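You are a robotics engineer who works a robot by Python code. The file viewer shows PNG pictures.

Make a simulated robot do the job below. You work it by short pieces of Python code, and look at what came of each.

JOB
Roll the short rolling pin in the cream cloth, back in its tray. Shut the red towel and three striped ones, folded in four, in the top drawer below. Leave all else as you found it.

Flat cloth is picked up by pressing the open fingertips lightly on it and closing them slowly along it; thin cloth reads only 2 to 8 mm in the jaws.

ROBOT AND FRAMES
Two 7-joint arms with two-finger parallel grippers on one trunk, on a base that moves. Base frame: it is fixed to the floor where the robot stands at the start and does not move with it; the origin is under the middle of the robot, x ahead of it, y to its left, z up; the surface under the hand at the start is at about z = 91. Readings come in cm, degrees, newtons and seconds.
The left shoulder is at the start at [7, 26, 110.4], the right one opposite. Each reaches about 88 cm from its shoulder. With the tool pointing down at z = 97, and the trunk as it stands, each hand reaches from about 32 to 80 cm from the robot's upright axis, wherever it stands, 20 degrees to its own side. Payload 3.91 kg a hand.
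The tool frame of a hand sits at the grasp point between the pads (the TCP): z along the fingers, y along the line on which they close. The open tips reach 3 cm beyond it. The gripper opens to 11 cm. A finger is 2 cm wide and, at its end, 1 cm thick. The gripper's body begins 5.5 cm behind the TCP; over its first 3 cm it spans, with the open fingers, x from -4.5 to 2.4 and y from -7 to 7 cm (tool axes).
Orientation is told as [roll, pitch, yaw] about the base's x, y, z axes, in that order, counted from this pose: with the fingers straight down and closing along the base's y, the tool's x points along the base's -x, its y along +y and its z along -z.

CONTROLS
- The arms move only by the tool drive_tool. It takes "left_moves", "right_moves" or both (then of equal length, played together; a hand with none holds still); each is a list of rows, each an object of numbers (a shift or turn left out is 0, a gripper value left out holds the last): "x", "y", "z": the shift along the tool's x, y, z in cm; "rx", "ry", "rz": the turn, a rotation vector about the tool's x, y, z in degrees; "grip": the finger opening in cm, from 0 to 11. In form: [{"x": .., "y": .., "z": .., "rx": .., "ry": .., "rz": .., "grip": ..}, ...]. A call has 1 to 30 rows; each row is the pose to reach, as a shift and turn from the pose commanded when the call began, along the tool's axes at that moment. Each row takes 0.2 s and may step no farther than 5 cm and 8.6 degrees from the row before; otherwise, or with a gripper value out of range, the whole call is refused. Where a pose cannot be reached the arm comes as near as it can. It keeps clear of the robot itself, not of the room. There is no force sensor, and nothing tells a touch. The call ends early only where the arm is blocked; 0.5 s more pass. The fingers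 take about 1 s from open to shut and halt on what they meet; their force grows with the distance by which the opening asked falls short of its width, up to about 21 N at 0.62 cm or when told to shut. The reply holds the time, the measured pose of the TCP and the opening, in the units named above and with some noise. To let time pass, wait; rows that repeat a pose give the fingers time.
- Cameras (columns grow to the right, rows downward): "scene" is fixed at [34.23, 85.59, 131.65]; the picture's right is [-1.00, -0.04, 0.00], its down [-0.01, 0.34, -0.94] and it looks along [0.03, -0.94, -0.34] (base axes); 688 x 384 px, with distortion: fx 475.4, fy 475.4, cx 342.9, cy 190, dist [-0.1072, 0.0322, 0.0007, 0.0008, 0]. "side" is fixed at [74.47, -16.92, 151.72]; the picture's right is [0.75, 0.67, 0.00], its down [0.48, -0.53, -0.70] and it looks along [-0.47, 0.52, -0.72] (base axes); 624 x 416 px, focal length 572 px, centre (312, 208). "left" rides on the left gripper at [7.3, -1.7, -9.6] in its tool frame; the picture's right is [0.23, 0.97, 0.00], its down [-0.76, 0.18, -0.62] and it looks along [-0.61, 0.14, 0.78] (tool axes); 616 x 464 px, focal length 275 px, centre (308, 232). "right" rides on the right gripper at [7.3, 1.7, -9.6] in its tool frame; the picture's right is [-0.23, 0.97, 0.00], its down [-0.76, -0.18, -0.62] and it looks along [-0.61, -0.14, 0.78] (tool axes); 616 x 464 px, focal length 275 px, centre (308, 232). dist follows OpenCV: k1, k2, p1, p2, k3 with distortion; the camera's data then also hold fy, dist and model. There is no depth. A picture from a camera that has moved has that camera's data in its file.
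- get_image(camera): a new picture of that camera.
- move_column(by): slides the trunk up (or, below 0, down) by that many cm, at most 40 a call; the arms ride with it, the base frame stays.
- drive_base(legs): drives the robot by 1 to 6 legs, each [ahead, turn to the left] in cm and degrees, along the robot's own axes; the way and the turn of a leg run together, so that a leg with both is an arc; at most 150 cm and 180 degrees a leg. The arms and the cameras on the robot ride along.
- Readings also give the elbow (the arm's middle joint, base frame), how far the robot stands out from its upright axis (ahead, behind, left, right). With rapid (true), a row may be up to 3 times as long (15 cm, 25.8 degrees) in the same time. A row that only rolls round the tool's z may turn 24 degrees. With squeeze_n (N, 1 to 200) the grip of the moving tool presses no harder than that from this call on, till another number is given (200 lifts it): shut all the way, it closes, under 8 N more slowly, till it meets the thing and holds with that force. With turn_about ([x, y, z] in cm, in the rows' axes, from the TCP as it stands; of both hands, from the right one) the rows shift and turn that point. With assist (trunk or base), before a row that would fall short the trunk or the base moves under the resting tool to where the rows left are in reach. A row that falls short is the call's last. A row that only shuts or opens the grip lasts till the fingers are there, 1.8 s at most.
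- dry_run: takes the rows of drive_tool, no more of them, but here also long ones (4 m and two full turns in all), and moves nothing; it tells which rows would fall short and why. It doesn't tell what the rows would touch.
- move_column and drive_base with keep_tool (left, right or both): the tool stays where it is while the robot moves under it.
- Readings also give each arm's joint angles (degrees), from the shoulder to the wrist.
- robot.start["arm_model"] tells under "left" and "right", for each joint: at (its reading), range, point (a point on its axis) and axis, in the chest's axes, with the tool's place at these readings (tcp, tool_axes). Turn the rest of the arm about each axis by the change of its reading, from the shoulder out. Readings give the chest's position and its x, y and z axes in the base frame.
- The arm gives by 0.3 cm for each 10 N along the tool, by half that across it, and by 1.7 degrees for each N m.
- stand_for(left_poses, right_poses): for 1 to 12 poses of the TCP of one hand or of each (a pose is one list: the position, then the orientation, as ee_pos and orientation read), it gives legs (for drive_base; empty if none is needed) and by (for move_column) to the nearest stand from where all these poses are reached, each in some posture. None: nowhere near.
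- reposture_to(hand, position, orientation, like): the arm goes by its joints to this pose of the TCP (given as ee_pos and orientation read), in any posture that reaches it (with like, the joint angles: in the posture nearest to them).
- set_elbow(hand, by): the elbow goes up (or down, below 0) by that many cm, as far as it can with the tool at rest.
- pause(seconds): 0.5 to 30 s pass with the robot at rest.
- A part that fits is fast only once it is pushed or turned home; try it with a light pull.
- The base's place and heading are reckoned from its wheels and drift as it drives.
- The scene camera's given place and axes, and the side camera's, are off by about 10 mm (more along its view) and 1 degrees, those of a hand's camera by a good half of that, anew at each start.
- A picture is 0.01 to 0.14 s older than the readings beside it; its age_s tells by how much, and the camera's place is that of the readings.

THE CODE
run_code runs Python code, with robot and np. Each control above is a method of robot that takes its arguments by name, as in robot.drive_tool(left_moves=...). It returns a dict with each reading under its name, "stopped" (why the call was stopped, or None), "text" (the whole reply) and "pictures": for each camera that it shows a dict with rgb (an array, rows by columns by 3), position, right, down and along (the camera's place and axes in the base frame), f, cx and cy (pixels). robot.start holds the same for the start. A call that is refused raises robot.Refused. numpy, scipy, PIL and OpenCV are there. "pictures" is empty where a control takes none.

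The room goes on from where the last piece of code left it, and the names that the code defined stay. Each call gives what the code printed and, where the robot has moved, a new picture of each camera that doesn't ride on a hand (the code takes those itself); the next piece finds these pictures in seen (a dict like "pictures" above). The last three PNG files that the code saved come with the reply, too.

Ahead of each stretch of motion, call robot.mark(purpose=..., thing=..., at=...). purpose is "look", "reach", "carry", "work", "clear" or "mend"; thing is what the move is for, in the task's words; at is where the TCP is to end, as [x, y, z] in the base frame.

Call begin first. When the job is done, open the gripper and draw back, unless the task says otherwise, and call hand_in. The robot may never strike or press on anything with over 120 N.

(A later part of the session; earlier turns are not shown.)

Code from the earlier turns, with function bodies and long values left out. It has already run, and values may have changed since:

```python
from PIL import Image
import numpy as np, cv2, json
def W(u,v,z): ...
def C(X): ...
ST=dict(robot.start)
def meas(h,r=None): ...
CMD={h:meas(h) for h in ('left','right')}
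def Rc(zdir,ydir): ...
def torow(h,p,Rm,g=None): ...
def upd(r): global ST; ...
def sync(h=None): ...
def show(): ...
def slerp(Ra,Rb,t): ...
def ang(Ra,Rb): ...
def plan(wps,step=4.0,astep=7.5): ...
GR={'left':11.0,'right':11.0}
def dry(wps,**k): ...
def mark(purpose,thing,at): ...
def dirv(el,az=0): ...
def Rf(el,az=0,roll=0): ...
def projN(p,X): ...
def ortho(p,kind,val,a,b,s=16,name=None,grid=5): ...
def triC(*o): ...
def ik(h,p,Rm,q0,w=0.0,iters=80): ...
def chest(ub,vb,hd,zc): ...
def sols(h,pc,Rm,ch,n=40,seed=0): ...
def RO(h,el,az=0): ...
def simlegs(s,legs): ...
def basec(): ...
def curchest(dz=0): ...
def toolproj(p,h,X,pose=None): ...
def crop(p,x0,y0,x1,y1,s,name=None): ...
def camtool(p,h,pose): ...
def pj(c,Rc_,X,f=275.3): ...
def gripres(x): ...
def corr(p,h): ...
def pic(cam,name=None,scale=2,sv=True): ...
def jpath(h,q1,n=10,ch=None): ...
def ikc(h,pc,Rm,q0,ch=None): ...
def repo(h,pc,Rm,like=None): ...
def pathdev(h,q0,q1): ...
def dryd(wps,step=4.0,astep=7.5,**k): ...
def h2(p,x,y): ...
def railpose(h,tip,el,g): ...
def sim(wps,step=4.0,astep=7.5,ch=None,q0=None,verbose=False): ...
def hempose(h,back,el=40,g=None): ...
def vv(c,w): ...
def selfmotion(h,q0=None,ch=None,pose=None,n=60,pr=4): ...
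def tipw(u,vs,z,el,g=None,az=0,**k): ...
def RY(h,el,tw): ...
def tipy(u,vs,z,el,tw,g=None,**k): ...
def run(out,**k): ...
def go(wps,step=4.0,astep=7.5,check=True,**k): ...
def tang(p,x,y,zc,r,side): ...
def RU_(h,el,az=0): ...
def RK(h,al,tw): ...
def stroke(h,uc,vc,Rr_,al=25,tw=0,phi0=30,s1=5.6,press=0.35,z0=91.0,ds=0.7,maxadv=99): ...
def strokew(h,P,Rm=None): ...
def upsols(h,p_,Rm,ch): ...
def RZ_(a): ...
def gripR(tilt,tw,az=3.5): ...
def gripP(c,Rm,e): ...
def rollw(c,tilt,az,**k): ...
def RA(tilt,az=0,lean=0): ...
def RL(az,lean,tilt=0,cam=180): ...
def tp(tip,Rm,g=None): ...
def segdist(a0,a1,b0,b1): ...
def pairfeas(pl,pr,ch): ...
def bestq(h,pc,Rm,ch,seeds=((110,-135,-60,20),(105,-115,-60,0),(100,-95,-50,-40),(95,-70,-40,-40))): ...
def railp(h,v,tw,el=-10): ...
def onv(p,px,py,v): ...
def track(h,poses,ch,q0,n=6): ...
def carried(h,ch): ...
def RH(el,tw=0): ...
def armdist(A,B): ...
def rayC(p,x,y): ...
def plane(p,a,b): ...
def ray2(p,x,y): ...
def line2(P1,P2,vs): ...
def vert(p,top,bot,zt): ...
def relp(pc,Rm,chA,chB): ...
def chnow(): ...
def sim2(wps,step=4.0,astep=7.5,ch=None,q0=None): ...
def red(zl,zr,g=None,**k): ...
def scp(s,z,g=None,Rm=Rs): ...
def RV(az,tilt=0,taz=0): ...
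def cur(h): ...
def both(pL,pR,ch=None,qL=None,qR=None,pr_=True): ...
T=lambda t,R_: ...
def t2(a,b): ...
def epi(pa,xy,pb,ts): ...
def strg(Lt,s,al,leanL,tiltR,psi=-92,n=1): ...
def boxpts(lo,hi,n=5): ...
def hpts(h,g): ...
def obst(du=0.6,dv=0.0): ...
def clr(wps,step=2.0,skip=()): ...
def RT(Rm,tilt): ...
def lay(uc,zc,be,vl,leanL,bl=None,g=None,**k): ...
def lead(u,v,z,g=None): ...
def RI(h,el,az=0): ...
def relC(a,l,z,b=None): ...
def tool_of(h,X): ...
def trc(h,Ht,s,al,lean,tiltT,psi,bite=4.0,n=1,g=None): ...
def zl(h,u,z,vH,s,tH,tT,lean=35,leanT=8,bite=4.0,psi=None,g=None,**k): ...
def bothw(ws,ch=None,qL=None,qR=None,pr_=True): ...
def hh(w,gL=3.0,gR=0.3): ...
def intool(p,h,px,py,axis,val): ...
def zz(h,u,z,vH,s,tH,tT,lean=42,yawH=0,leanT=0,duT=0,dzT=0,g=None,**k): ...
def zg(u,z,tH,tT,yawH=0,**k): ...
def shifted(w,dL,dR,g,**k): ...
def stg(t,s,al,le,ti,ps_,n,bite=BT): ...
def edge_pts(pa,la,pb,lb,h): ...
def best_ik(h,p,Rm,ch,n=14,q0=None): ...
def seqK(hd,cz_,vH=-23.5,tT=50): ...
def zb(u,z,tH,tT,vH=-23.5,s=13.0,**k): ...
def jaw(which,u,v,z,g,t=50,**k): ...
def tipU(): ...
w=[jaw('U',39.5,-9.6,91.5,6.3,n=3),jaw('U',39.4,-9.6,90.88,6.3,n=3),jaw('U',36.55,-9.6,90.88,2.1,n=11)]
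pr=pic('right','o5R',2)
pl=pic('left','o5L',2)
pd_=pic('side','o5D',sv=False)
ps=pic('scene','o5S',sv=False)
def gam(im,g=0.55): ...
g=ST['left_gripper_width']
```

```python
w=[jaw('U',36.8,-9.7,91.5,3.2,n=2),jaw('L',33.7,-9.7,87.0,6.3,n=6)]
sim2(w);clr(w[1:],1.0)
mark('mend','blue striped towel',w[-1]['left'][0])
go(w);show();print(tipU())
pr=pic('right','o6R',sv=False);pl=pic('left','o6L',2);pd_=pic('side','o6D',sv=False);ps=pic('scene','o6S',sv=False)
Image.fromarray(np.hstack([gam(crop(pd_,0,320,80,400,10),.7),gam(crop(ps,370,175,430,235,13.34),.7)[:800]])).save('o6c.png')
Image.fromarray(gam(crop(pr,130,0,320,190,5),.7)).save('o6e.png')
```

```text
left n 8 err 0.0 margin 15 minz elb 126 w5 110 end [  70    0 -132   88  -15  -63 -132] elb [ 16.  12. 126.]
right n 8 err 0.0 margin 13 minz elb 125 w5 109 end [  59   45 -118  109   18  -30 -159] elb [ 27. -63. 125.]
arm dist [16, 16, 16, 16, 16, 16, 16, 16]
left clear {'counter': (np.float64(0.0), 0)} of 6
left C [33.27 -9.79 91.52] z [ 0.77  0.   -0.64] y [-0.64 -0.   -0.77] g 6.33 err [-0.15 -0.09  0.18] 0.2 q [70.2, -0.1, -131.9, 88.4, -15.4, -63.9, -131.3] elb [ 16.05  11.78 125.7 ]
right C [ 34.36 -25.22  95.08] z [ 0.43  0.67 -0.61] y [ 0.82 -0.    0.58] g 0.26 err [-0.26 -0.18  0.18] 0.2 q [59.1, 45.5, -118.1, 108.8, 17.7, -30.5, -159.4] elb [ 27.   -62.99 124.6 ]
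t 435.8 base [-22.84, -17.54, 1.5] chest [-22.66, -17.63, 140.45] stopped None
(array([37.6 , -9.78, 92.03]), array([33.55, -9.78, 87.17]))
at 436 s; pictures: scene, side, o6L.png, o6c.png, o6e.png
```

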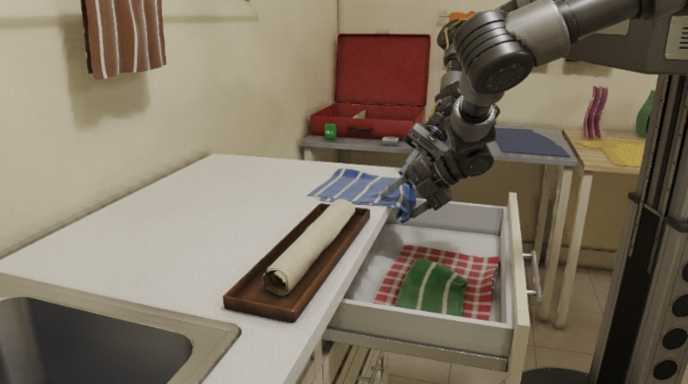

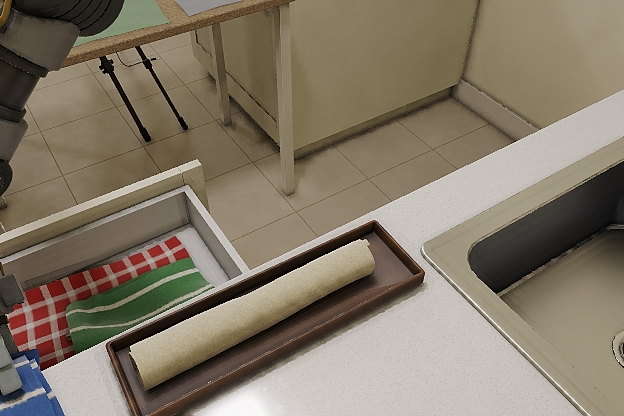

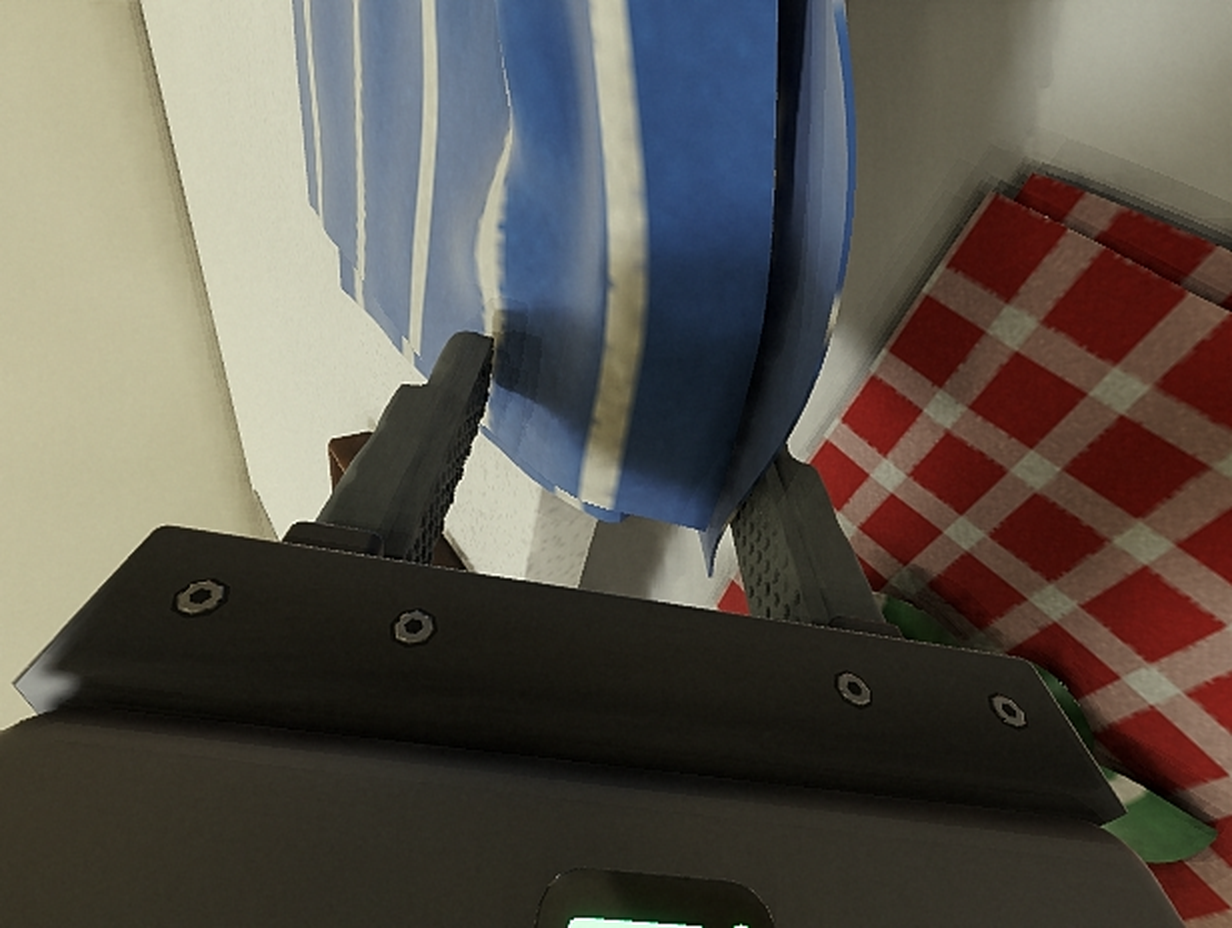

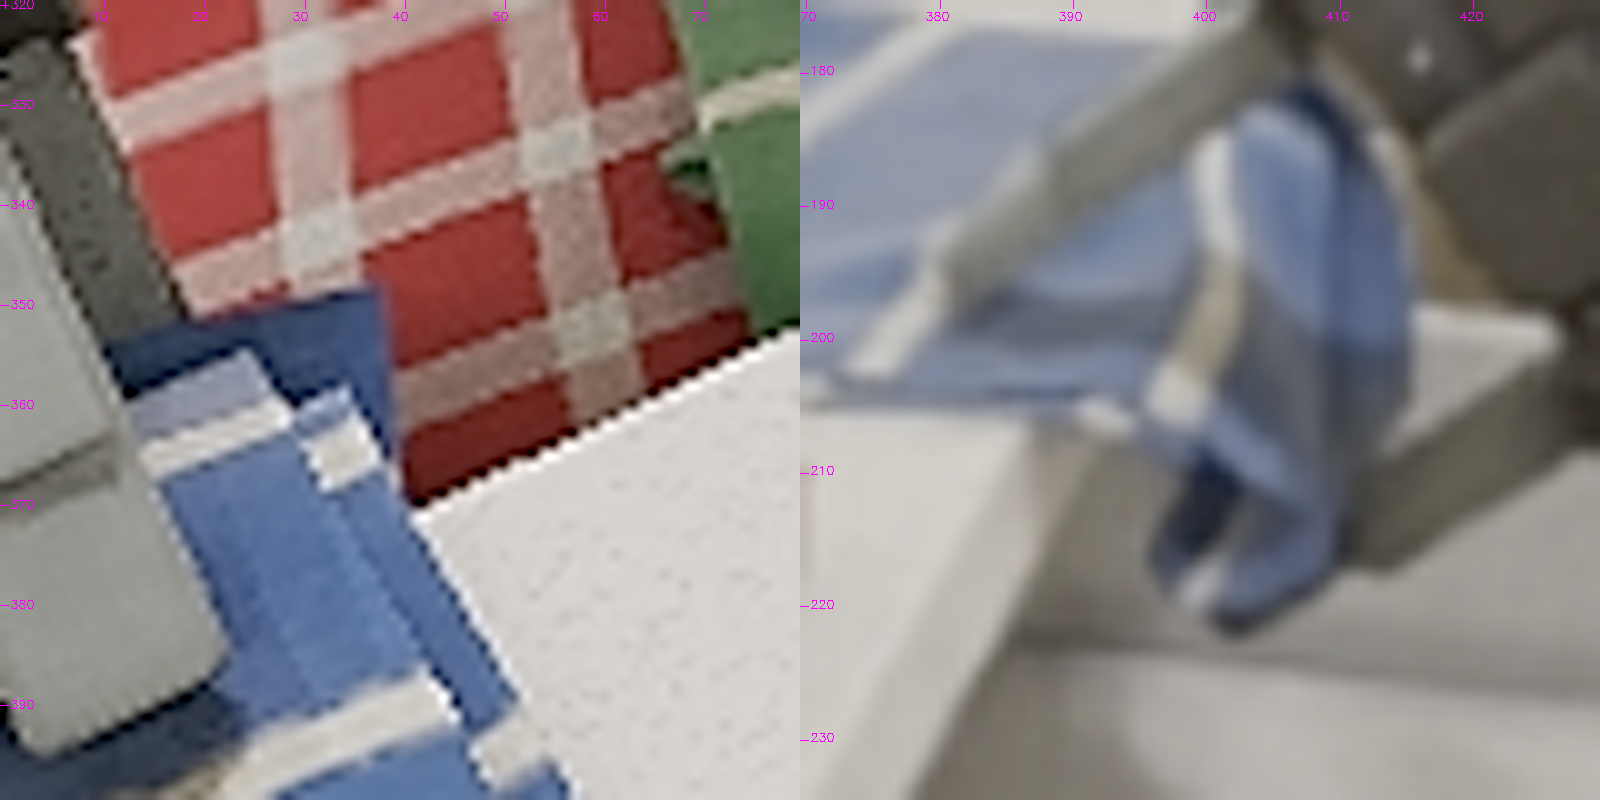

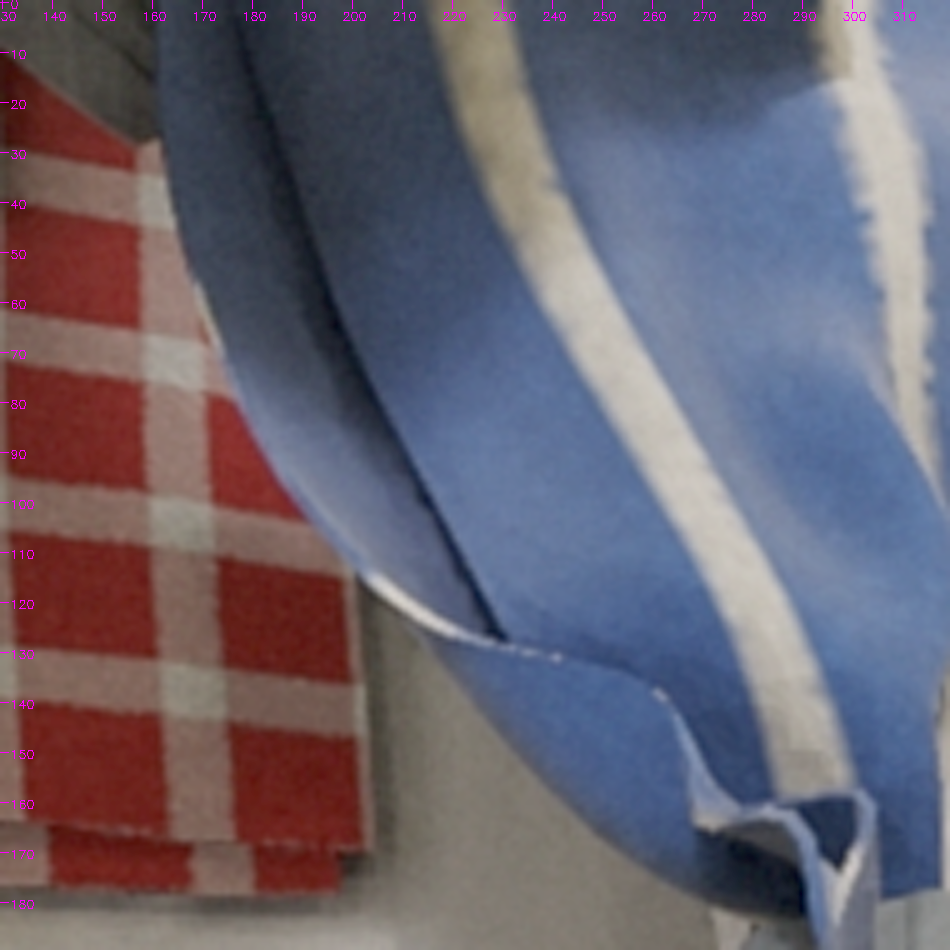

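```python
g=ST['left_gripper_width']
print('front edge on pad plane',[intool(pl,'left',x/2,y/2,1,g/2-.15).tolist() for x,y in [(812,400),(790,445),(760,480),(730,520)]])
for dy in(.4,1.0): print('back edge',dy,[intool(pl,'left',x/2,y/2,1,g/2-dy).tolist() for x,y in [(760,350),(737,430),(722,480),(708,530)]])
Image.fromarray(gam(crop(pl,320,130,440,300,7),.6)).save('o6d.png')
for nm,a,b_ in [('front spot',(418,158),(171,63))]:
    X,e=triC((pl,*a),(pr,*b_));print(nm,X.round(1),e,tool_of('left',X))
print(edge_pts(pr,[(177,2),(184,25),(192,47),(201,72)],pl,[(388,60),(387,110),(383,150),(378,182),(368,215),(354,265)],'left'))
print(edge_pts(pr,[(161,5),(162,28),(166,48),(171,63)],pl,[(428,80),(425,120),(418,158),(406,200),(395,222),(380,240),(365,260)],'left'))
```

```text
front edge on pad plane [[3.03, 3.01, -1.0], [2.04, 3.01, -1.08], [0.77, 3.01, -0.67], [-0.84, 3.01, -0.28]]
back edge 0.4 [[2.59, 2.76, 1.71], [0.84, 2.76, 0.99], [-0.35, 2.76, 0.55], [-1.57, 2.76, 0.02]]
back edge 1.0 [[3.24, 2.16, 0.18], [1.73, 2.16, -0.44], [0.7, 2.16, -0.82], [-0.35, 2.16, -1.28]]
front spot [ 30.7 -14.5  90. ] [0.21, 0.21] [ 4.73  2.84 -1.03]
[[1.98, 1.87, -1.16], [3.25, 1.76, -1.02], [4.74, 1.38, -1.11]]
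[[1.91, 2.73, -1.44], [3.5, 2.6, -1.73], [5.29, 1.94, -2.29], [6.82, 1.11, -2.94]]
at 436 s; pictures: o6d.png
```

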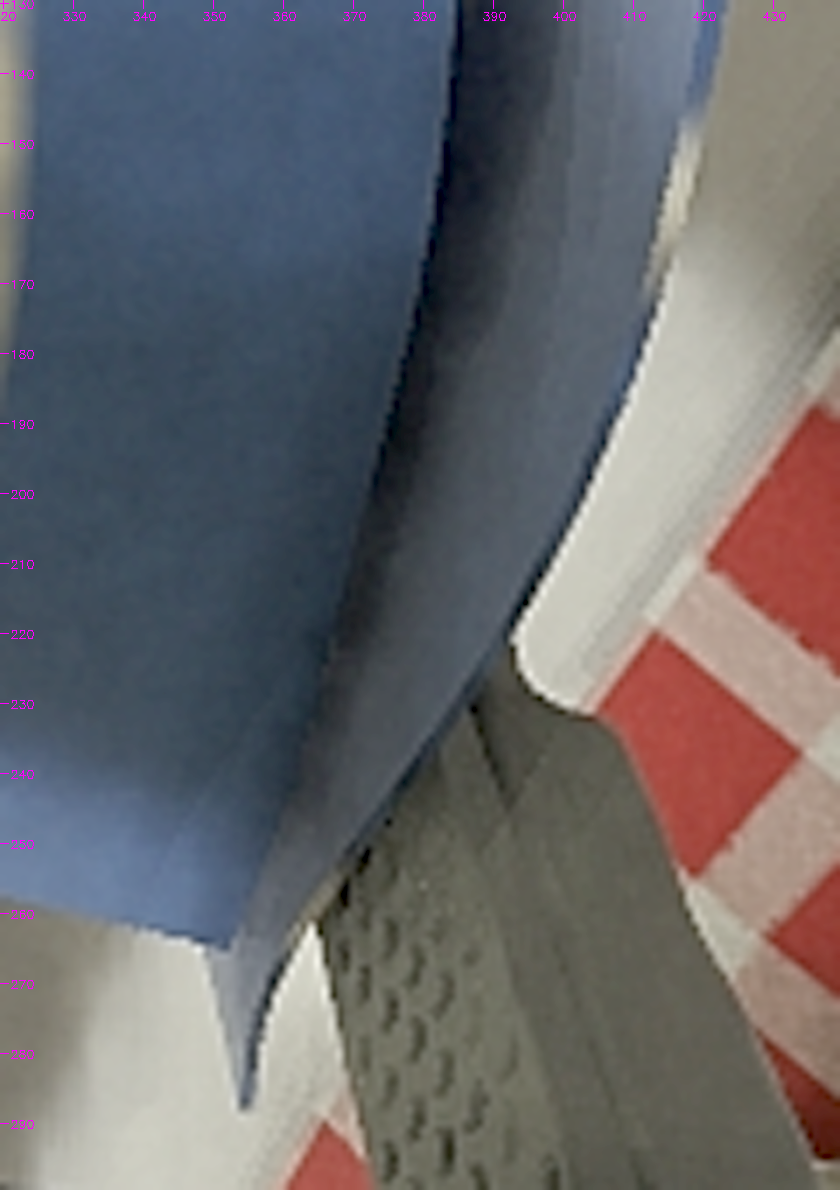

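```python
w=[jaw('L',33.9,-9.7,89.2,4.2,n=4),jaw('L',34.1,-9.7,90.3,1.4,n=4),jaw('L',34.4,-9.7,90.75,0.0,n=3)]
sim2(w)
mark('mend','blue striped towel',w[-1]['left'][0])
go(w);show();print(tipU())
pr=pic('right','o7R',sv=False);pl=pic('left','o7L',2);pd_=pic('side','o7D',sv=False);ps=pic('scene','o7S',sv=False)
Image.fromarray(np.hstack([gam(crop(pd_,0,320,80,400,10),.7),gam(crop(ps,370,175,430,235,13.34),.7)[:800]])).save('o7c.png')
Image.fromarray(np.hstack([gam(crop(pr,170,0,320,190,5),.7),gam(crop(pl,260,110,390,300,5),.6)])).save('o7e.png')
```

```text
left n 11 err 0.0 margin 15 minz elb 126 w5 110 end [  71    1 -130   93  -17  -66 -131] elb [ 16.  13. 126.]
right n 11 err 0.0 margin 13 minz elb 125 w5 110 end [  59   46 -118  109   18  -30 -159] elb [ 27. -63. 125.]
arm dist [16, 16, 16, 16, 16, 16, 16, 16, 16, 16, 16]
left C [32.   -9.86 92.9 ] z [ 0.77  0.   -0.64] y [-0.64 -0.   -0.77] g 1.41 err [-0.11 -0.16  0.22] 0.1 q [70.7, 1.4, -129.8, 93.0, -18.2, -67.0, -130.5] elb [ 16.    12.71 126.1 ]
right C [ 34.36 -25.23  95.07] z [ 0.43  0.67 -0.61] y [ 0.82 -0.    0.58] g 0.26 err [-0.26 -0.19  0.17] 0.2 q [59.1, 45.5, -118.1, 108.8, 17.7, -30.5, -159.4] elb [ 27.   -62.99 124.6 ]
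t 438.6 base [-22.84, -17.54, 1.5] chest [-22.66, -17.63, 140.45] stopped None
(array([34.75, -9.85, 91.52]), array([33.85, -9.85, 90.43]))
at 439 s; pictures: scene, side, o7L.png, o7c.png, o7e.png
```

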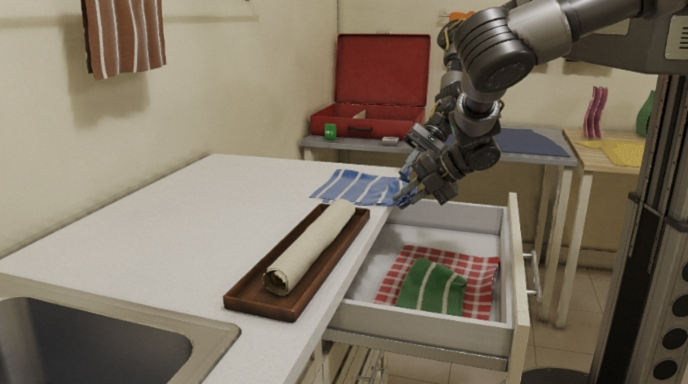

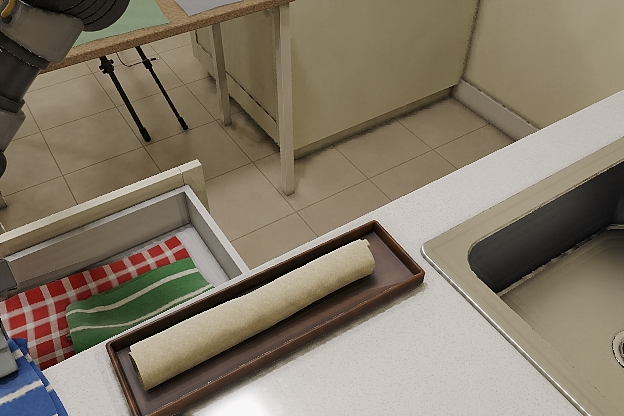

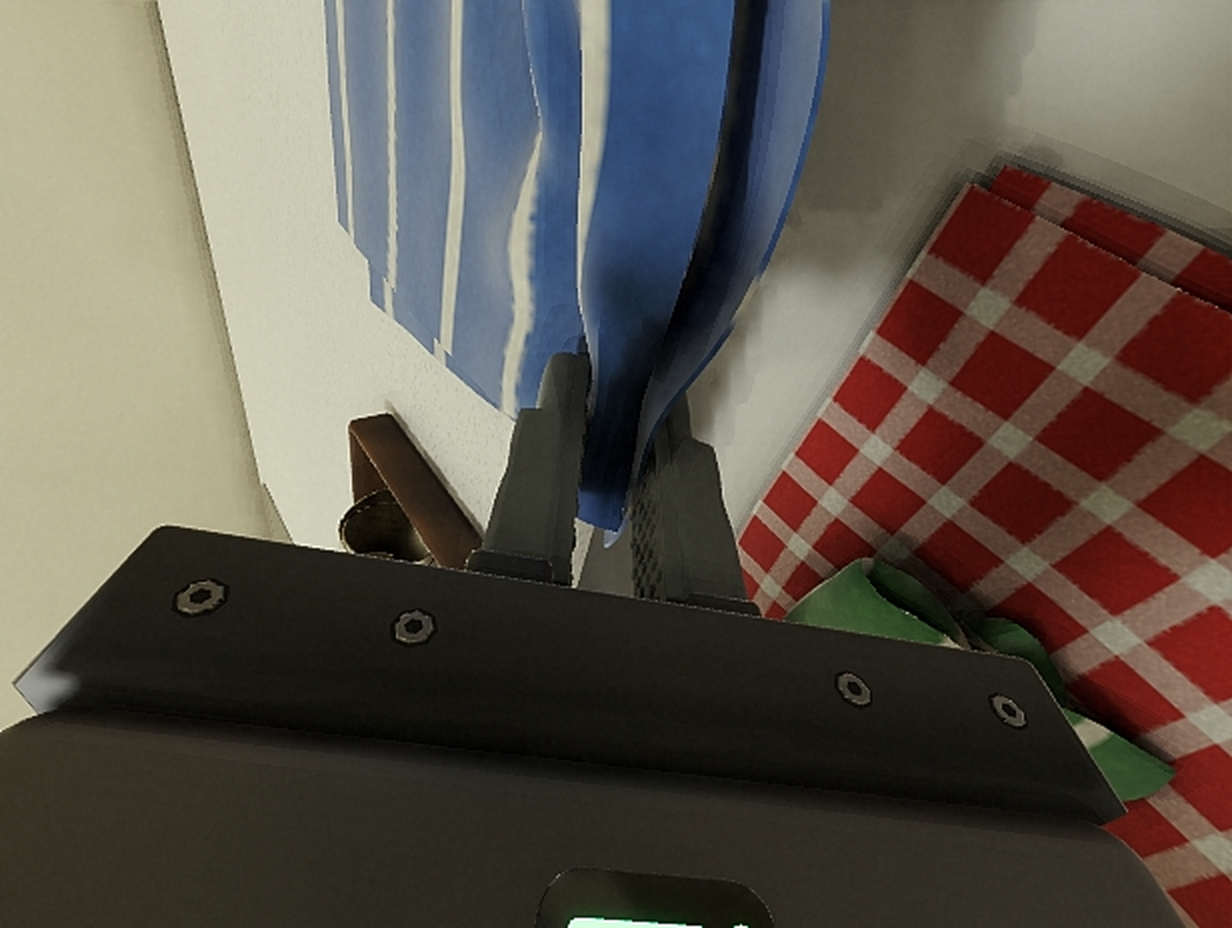

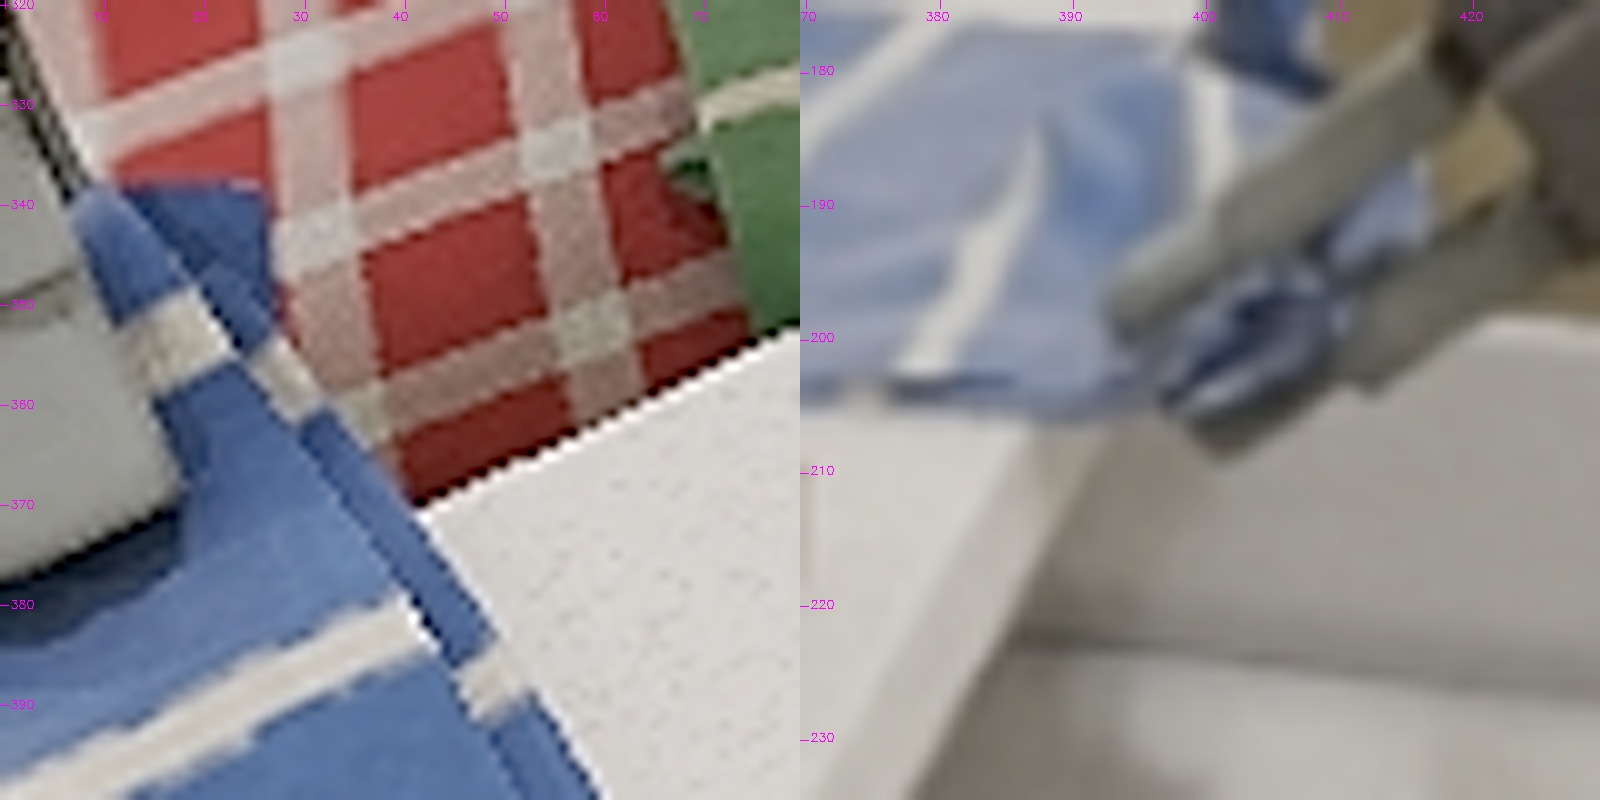

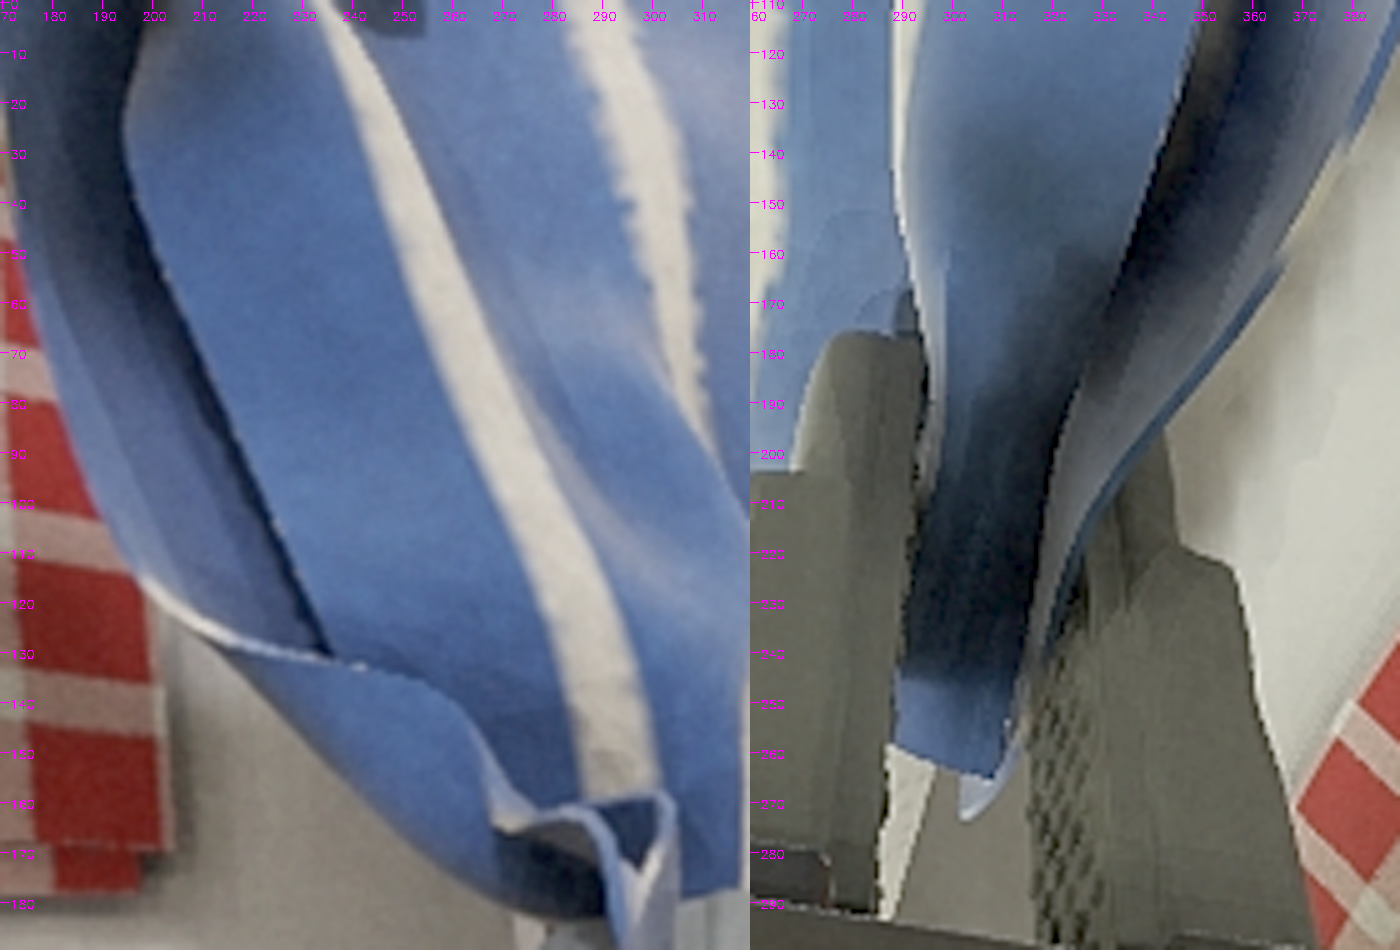

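```python
r=robot.get_image(camera='left');print({k:r[k] for k in r if 'grip' in k or k=='time'});print(r['text'][:600])
print(ST['text'])
ims=[pic('scene',sv=False)['rgb'].astype(float) for i in range(3)]
q=dict(ps);q['rgb']=np.mean(ims,0).astype(np.uint8)
Image.fromarray(gam(crop(q,385,180,425,215,24),.7)).save('o7f.png')
```

```text
{}
taken
time: 438.6
left_ee_pos: [28.23, -18.0, 92.9]
left_orientation: [-50.1, 0.0, 74.7]
left_gripper_width: 1.41
left_joint angles: [70.7, 1.4, -129.8, 93.0, -18.2, -67.0, -130.5]
left_elbow: [18.8, 8.0, 126.1]
right_ee_pos: [26.43, -33.45, 95.07]
right_orientation: [43.4, 33.1, -78.2]
right_gripper_width: 0.26
right_joint angles: [59.1, 45.5, -118.1, 108.8, 17.7, -30.5, -159.4]
right_elbow: [9.3, -67.9, 124.6]
left joints allow a turn about the tool's z of: [80.0, -280.0]
trunk travel left (down, up): [-91.4, 2.6]
robot x, y, heading: [-22.84, -17.54, 1.5]
stands out: [54.0, 28.0, 33.0, 59.0]
chest position: [-22.66, -17.63, 140.45]
chest axes: [[0.9997, 0.0252, -0.0002], [-0.0252, 0.9997, 0.0002], [0.0002, -0.0001, 1.0]]
at 439 s; pictures: o7f.png
```

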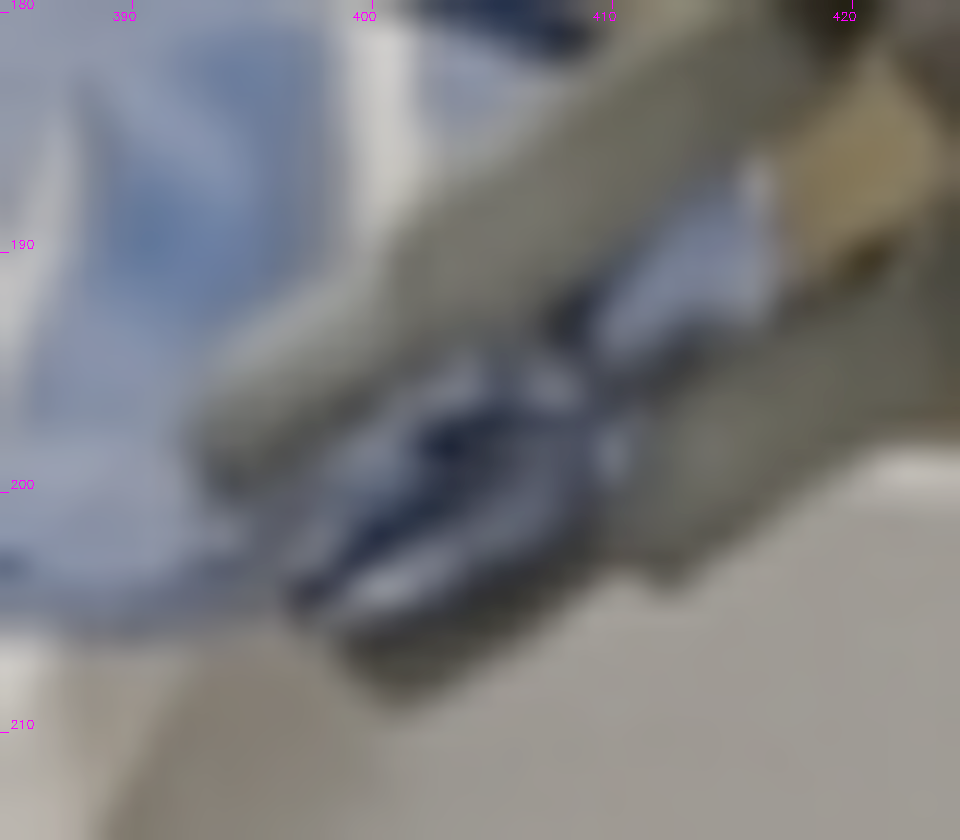

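```python
GR['left']=1.4
w=[{'left':(C(CMD['left'][0])+[-0.8,0,0],None,None),'n':2},jaw('L',33.1,-9.7,90.1,3.6,n=4),jaw('L',31.7,-9.7,89.3,4.0,n=4)]
mark('mend','blue striped towel',w[-1]['left'][0])
go(w);show();print(tipU())
def look(n):
    global pr,pl,pd_,ps
    pr=pic('right',n+'R',sv=False);pl=pic('left',n+'L',sv=False);pd_=pic('side',n+'D',sv=False);ps=pic('scene',n+'S',sv=False)
    Image.fromarray(np.hstack([gam(crop(pd_,0,310,80,390,10),.7),gam(crop(ps,375,172,435,232,13.34),.7)[:800]])).save(n+'c.png')
    im=gam(crop(pl,270,110,430,300,5),.6);g=ST['left_gripper_width'];P,Rm=cur('left')
    for z in(3,2,1,0,-1):
        for x in(1,-1):
            mx,my=projN(pl,(W(*P)+Rm@np.array([x,g/2,z]))[None,None]);cv2.circle(im,(int((mx[0,0]-270+.5)*5),int((my[0,0]-110+.5)*5)),3,(255,255,0),-1)
    Image.fromarray(np.hstack([gam(crop(pr,140,0,320,190,5),.7),im])).save(n+'e.png')
look('o8')
```

```text
left C [30.57 -9.79 92.92] z [ 0.77 -0.   -0.64] y [-0.64  0.   -0.77] g 4.0 err [-0.12 -0.09  0.16] 0.1 q [70.5, 1.8, -130.3, 95.5, -18.5, -69.3, -129.7] elb [ 15.82  12.97 125.9 ]
right C [ 34.37 -25.23  95.07] z [ 0.43  0.67 -0.61] y [ 0.82 -0.    0.58] g 0.26 err [-0.25 -0.19  0.17] 0.2 q [59.1, 45.4, -118.1, 108.8, 17.7, -30.5, -159.4] elb [ 27.   -62.99 124.6 ]
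t 441.4 base [-22.84, -17.54, 1.5] chest [-22.65, -17.64, 140.45] stopped None
(array([34.15, -9.79, 92.53]), array([31.59, -9.79, 89.46]))
at 441 s; pictures: scene, side, o8c.png, o8e.png
```

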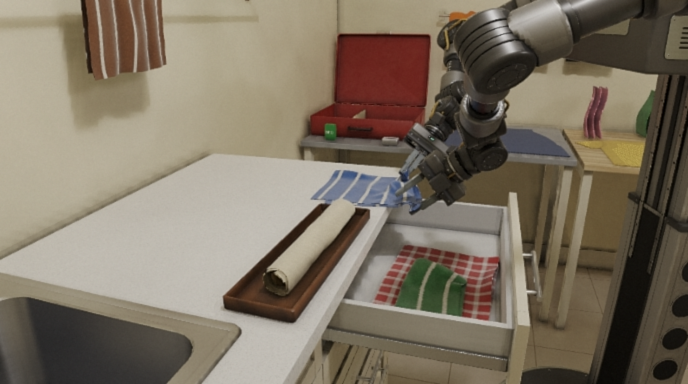

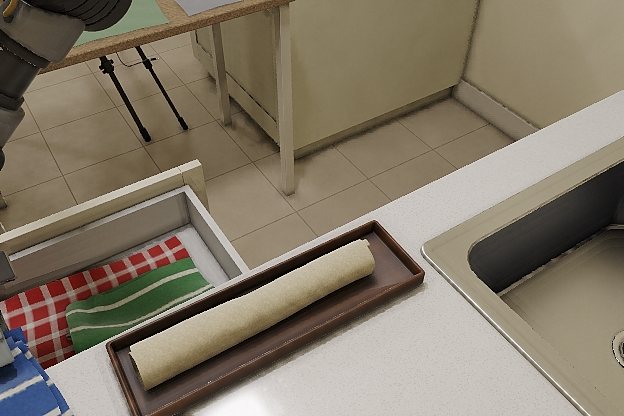

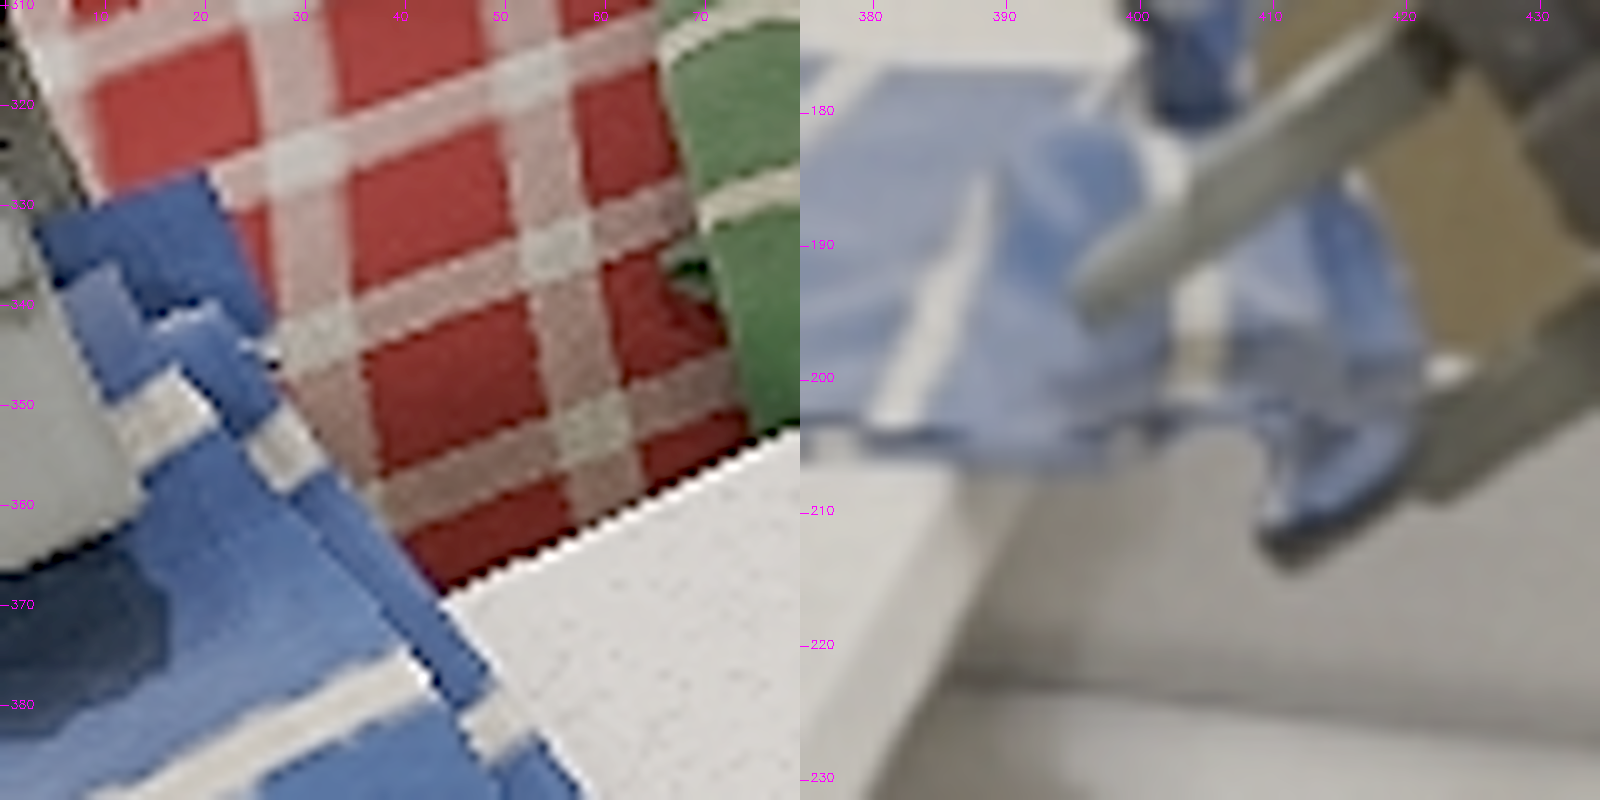

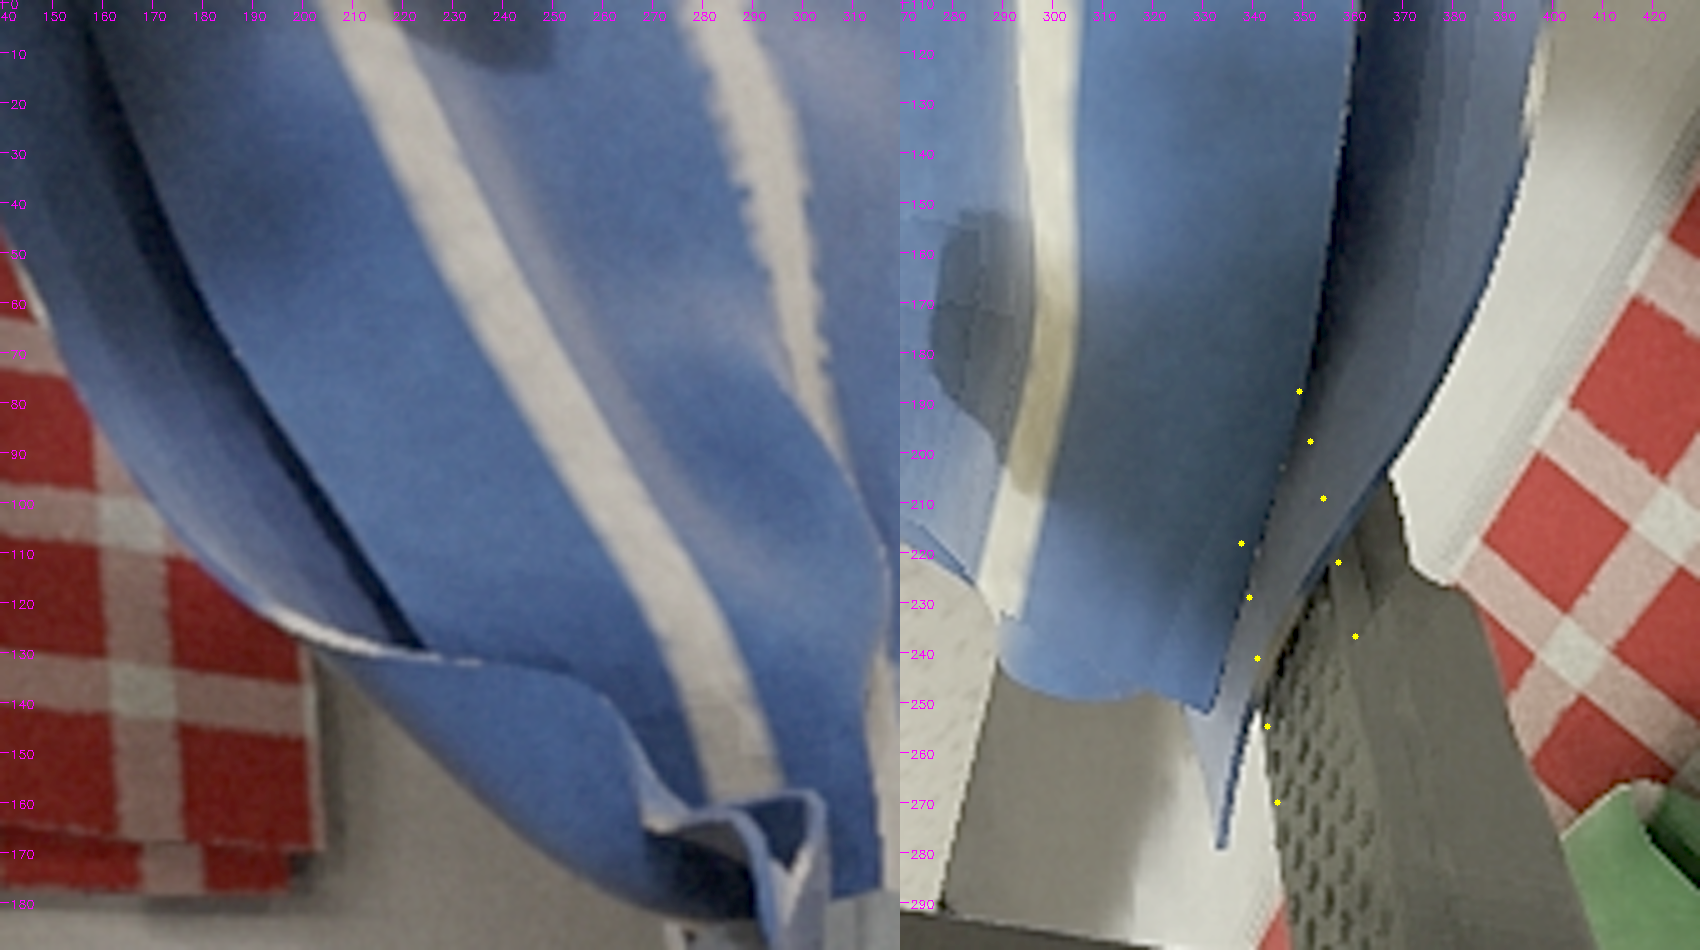

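```python
a=ortho(pr,'top',91.2,(-30,4),(28,64),22,grid=2);b_=ortho(pl,'top',91.2,(-30,4),(28,64),22,grid=2)
Image.fromarray(np.hstack([a,b_])).save('o8o.png')
Rp=RV(90,20,90)
def press(u,v,z,g=0.0,**k):
    "right hand, lowest edge of the closed fingertips at (u,v,z)"
    return dict({'right':tp(np.array([u,v,z])+C(Rp[:,0]),Rp,g)},**k)
wl=[jaw('U',37.2,-9.4,92.6,5.4,n=4),jaw('U',39.5,-9.3,91.6,6.4,n=3),jaw('U',39.5,-9.3,90.9,6.4,n=3)]
Gn=zb(33.9,92.6,35,50)['right'];zt=C(Gn[1][:,2])
wr=[{'right':(Gn[0],Gn[1],None),'n':3},{'right':(Gn[0],Gn[1],2.2),'n':3},{'right':(Gn[0]-4*zt,Gn[1],2.6),'step':1.5},{'right':tp([39,-22,101],RT(RV(90,30,90),18),1.2)},press(47.5,-6.5,95.5)]
sim2(wl+wr);clr(wl[:2]+wr)
print([hh({'left':wl[-1]['left'],'right':x['right']},6.4,x['right'][2] or .3)[0] for x in wr+[press(47,-6.5,91.1)]])
```

```text
left n 27 err 0.0 margin 13 minz elb 126 w5 109 end [  70   -1 -134   83  -13  -59 -131] elb [ 16.  11. 126.]
right n 27 err 0.0 margin 7 minz elb 123 w5 108 end [  81   -2 -118   42  -44   21 -109] elb [ 31. -32. 133.]
arm dist [16, 16, 16, 16, 16, 16, 16, 16, 16, 16, 16, 16, 16, 16, 16, 16, 17, 18, 19, 18, 18, 19, 16, 15, 14, 14, 15]
left clear {'counter': (np.float64(0.6), 6)} of 32
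right clear {'counter': (np.float64(1.0), 0), 'tray': (np.float64(3.4), 31)} of 32
[np.float64(5.4), np.float64(5.4), np.float64(6.1), np.float64(6.5), np.float64(6.0), np.float64(4.1)]
at 441 s; pictures: o8o.png
```

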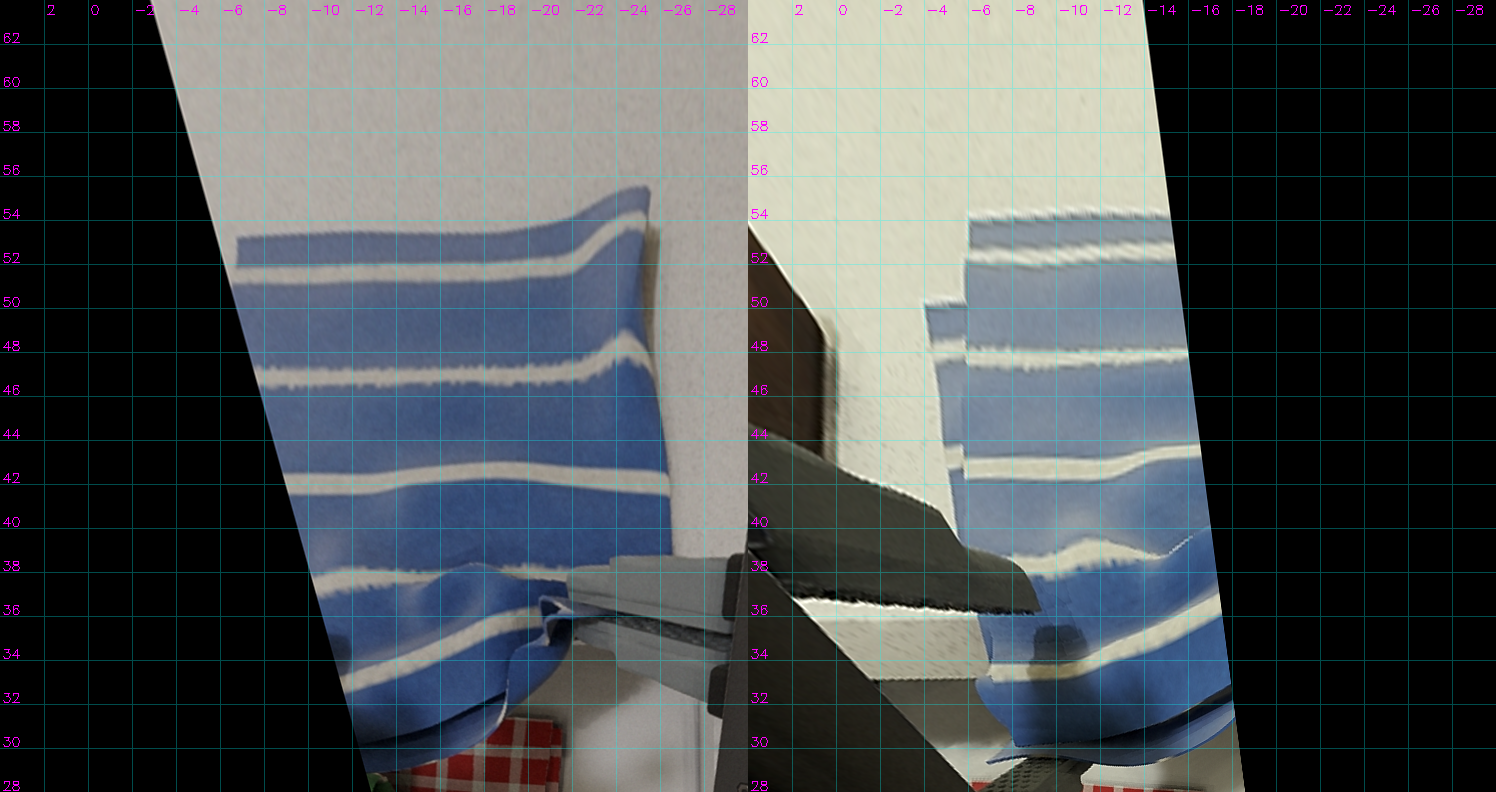

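```python
mark('mend','blue striped towel',wl[-1]['left'][0])
go(wl);print(tipU())
wr[-1]=press(48,-5.6,95.5)
mark('mend','blue striped towel',wr[-1]['right'][0])
go(wr,step=3.5);show()
pr=pic('right','p1R',2);pl=pic('left','p1L',2);ps=pic('scene','p1S',sv=False);pd_=pic('side','p1D',sv=False)
a=ortho(pr,'top',91.15,(-14,2),(40,56),45,grid=1);b_=ortho(pl,'top',91.15,(-14,2),(40,56),45,grid=1)
Image.fromarray(np.hstack([a,b_])).save('p1o.png')
```

```text
(array([39.41, -9.43, 91.27]), array([35.28, -9.42, 86.33]))
left C [35.   -9.44 90.69] z [ 0.77  0.   -0.64] y [-0.64  0.   -0.77] g 6.44 err [-0.14 -0.14  0.31] 0.4 q [70.0, -1.2, -133.2, 83.8, -13.4, -60.3, -132.1] elb [ 16.14  11.08 125.5 ]
right C [47.69 -5.8  98.93] z [ 0.    0.34 -0.94] y [ 1. -0.  0.] g 0.0 err [-0.31 -0.12  0.27] 0.2 q [80.3, -3.5, -118.1, 38.3, -45.1, 22.2, -109.3] elb [ 30.78 -30.42 132.7 ]
t 453.5 base [-22.84, -17.54, 1.5] chest [-22.71, -17.66, 140.44] stopped None
at 454 s; pictures: scene, side, p1R.png, p1L.png, p1o.png
```

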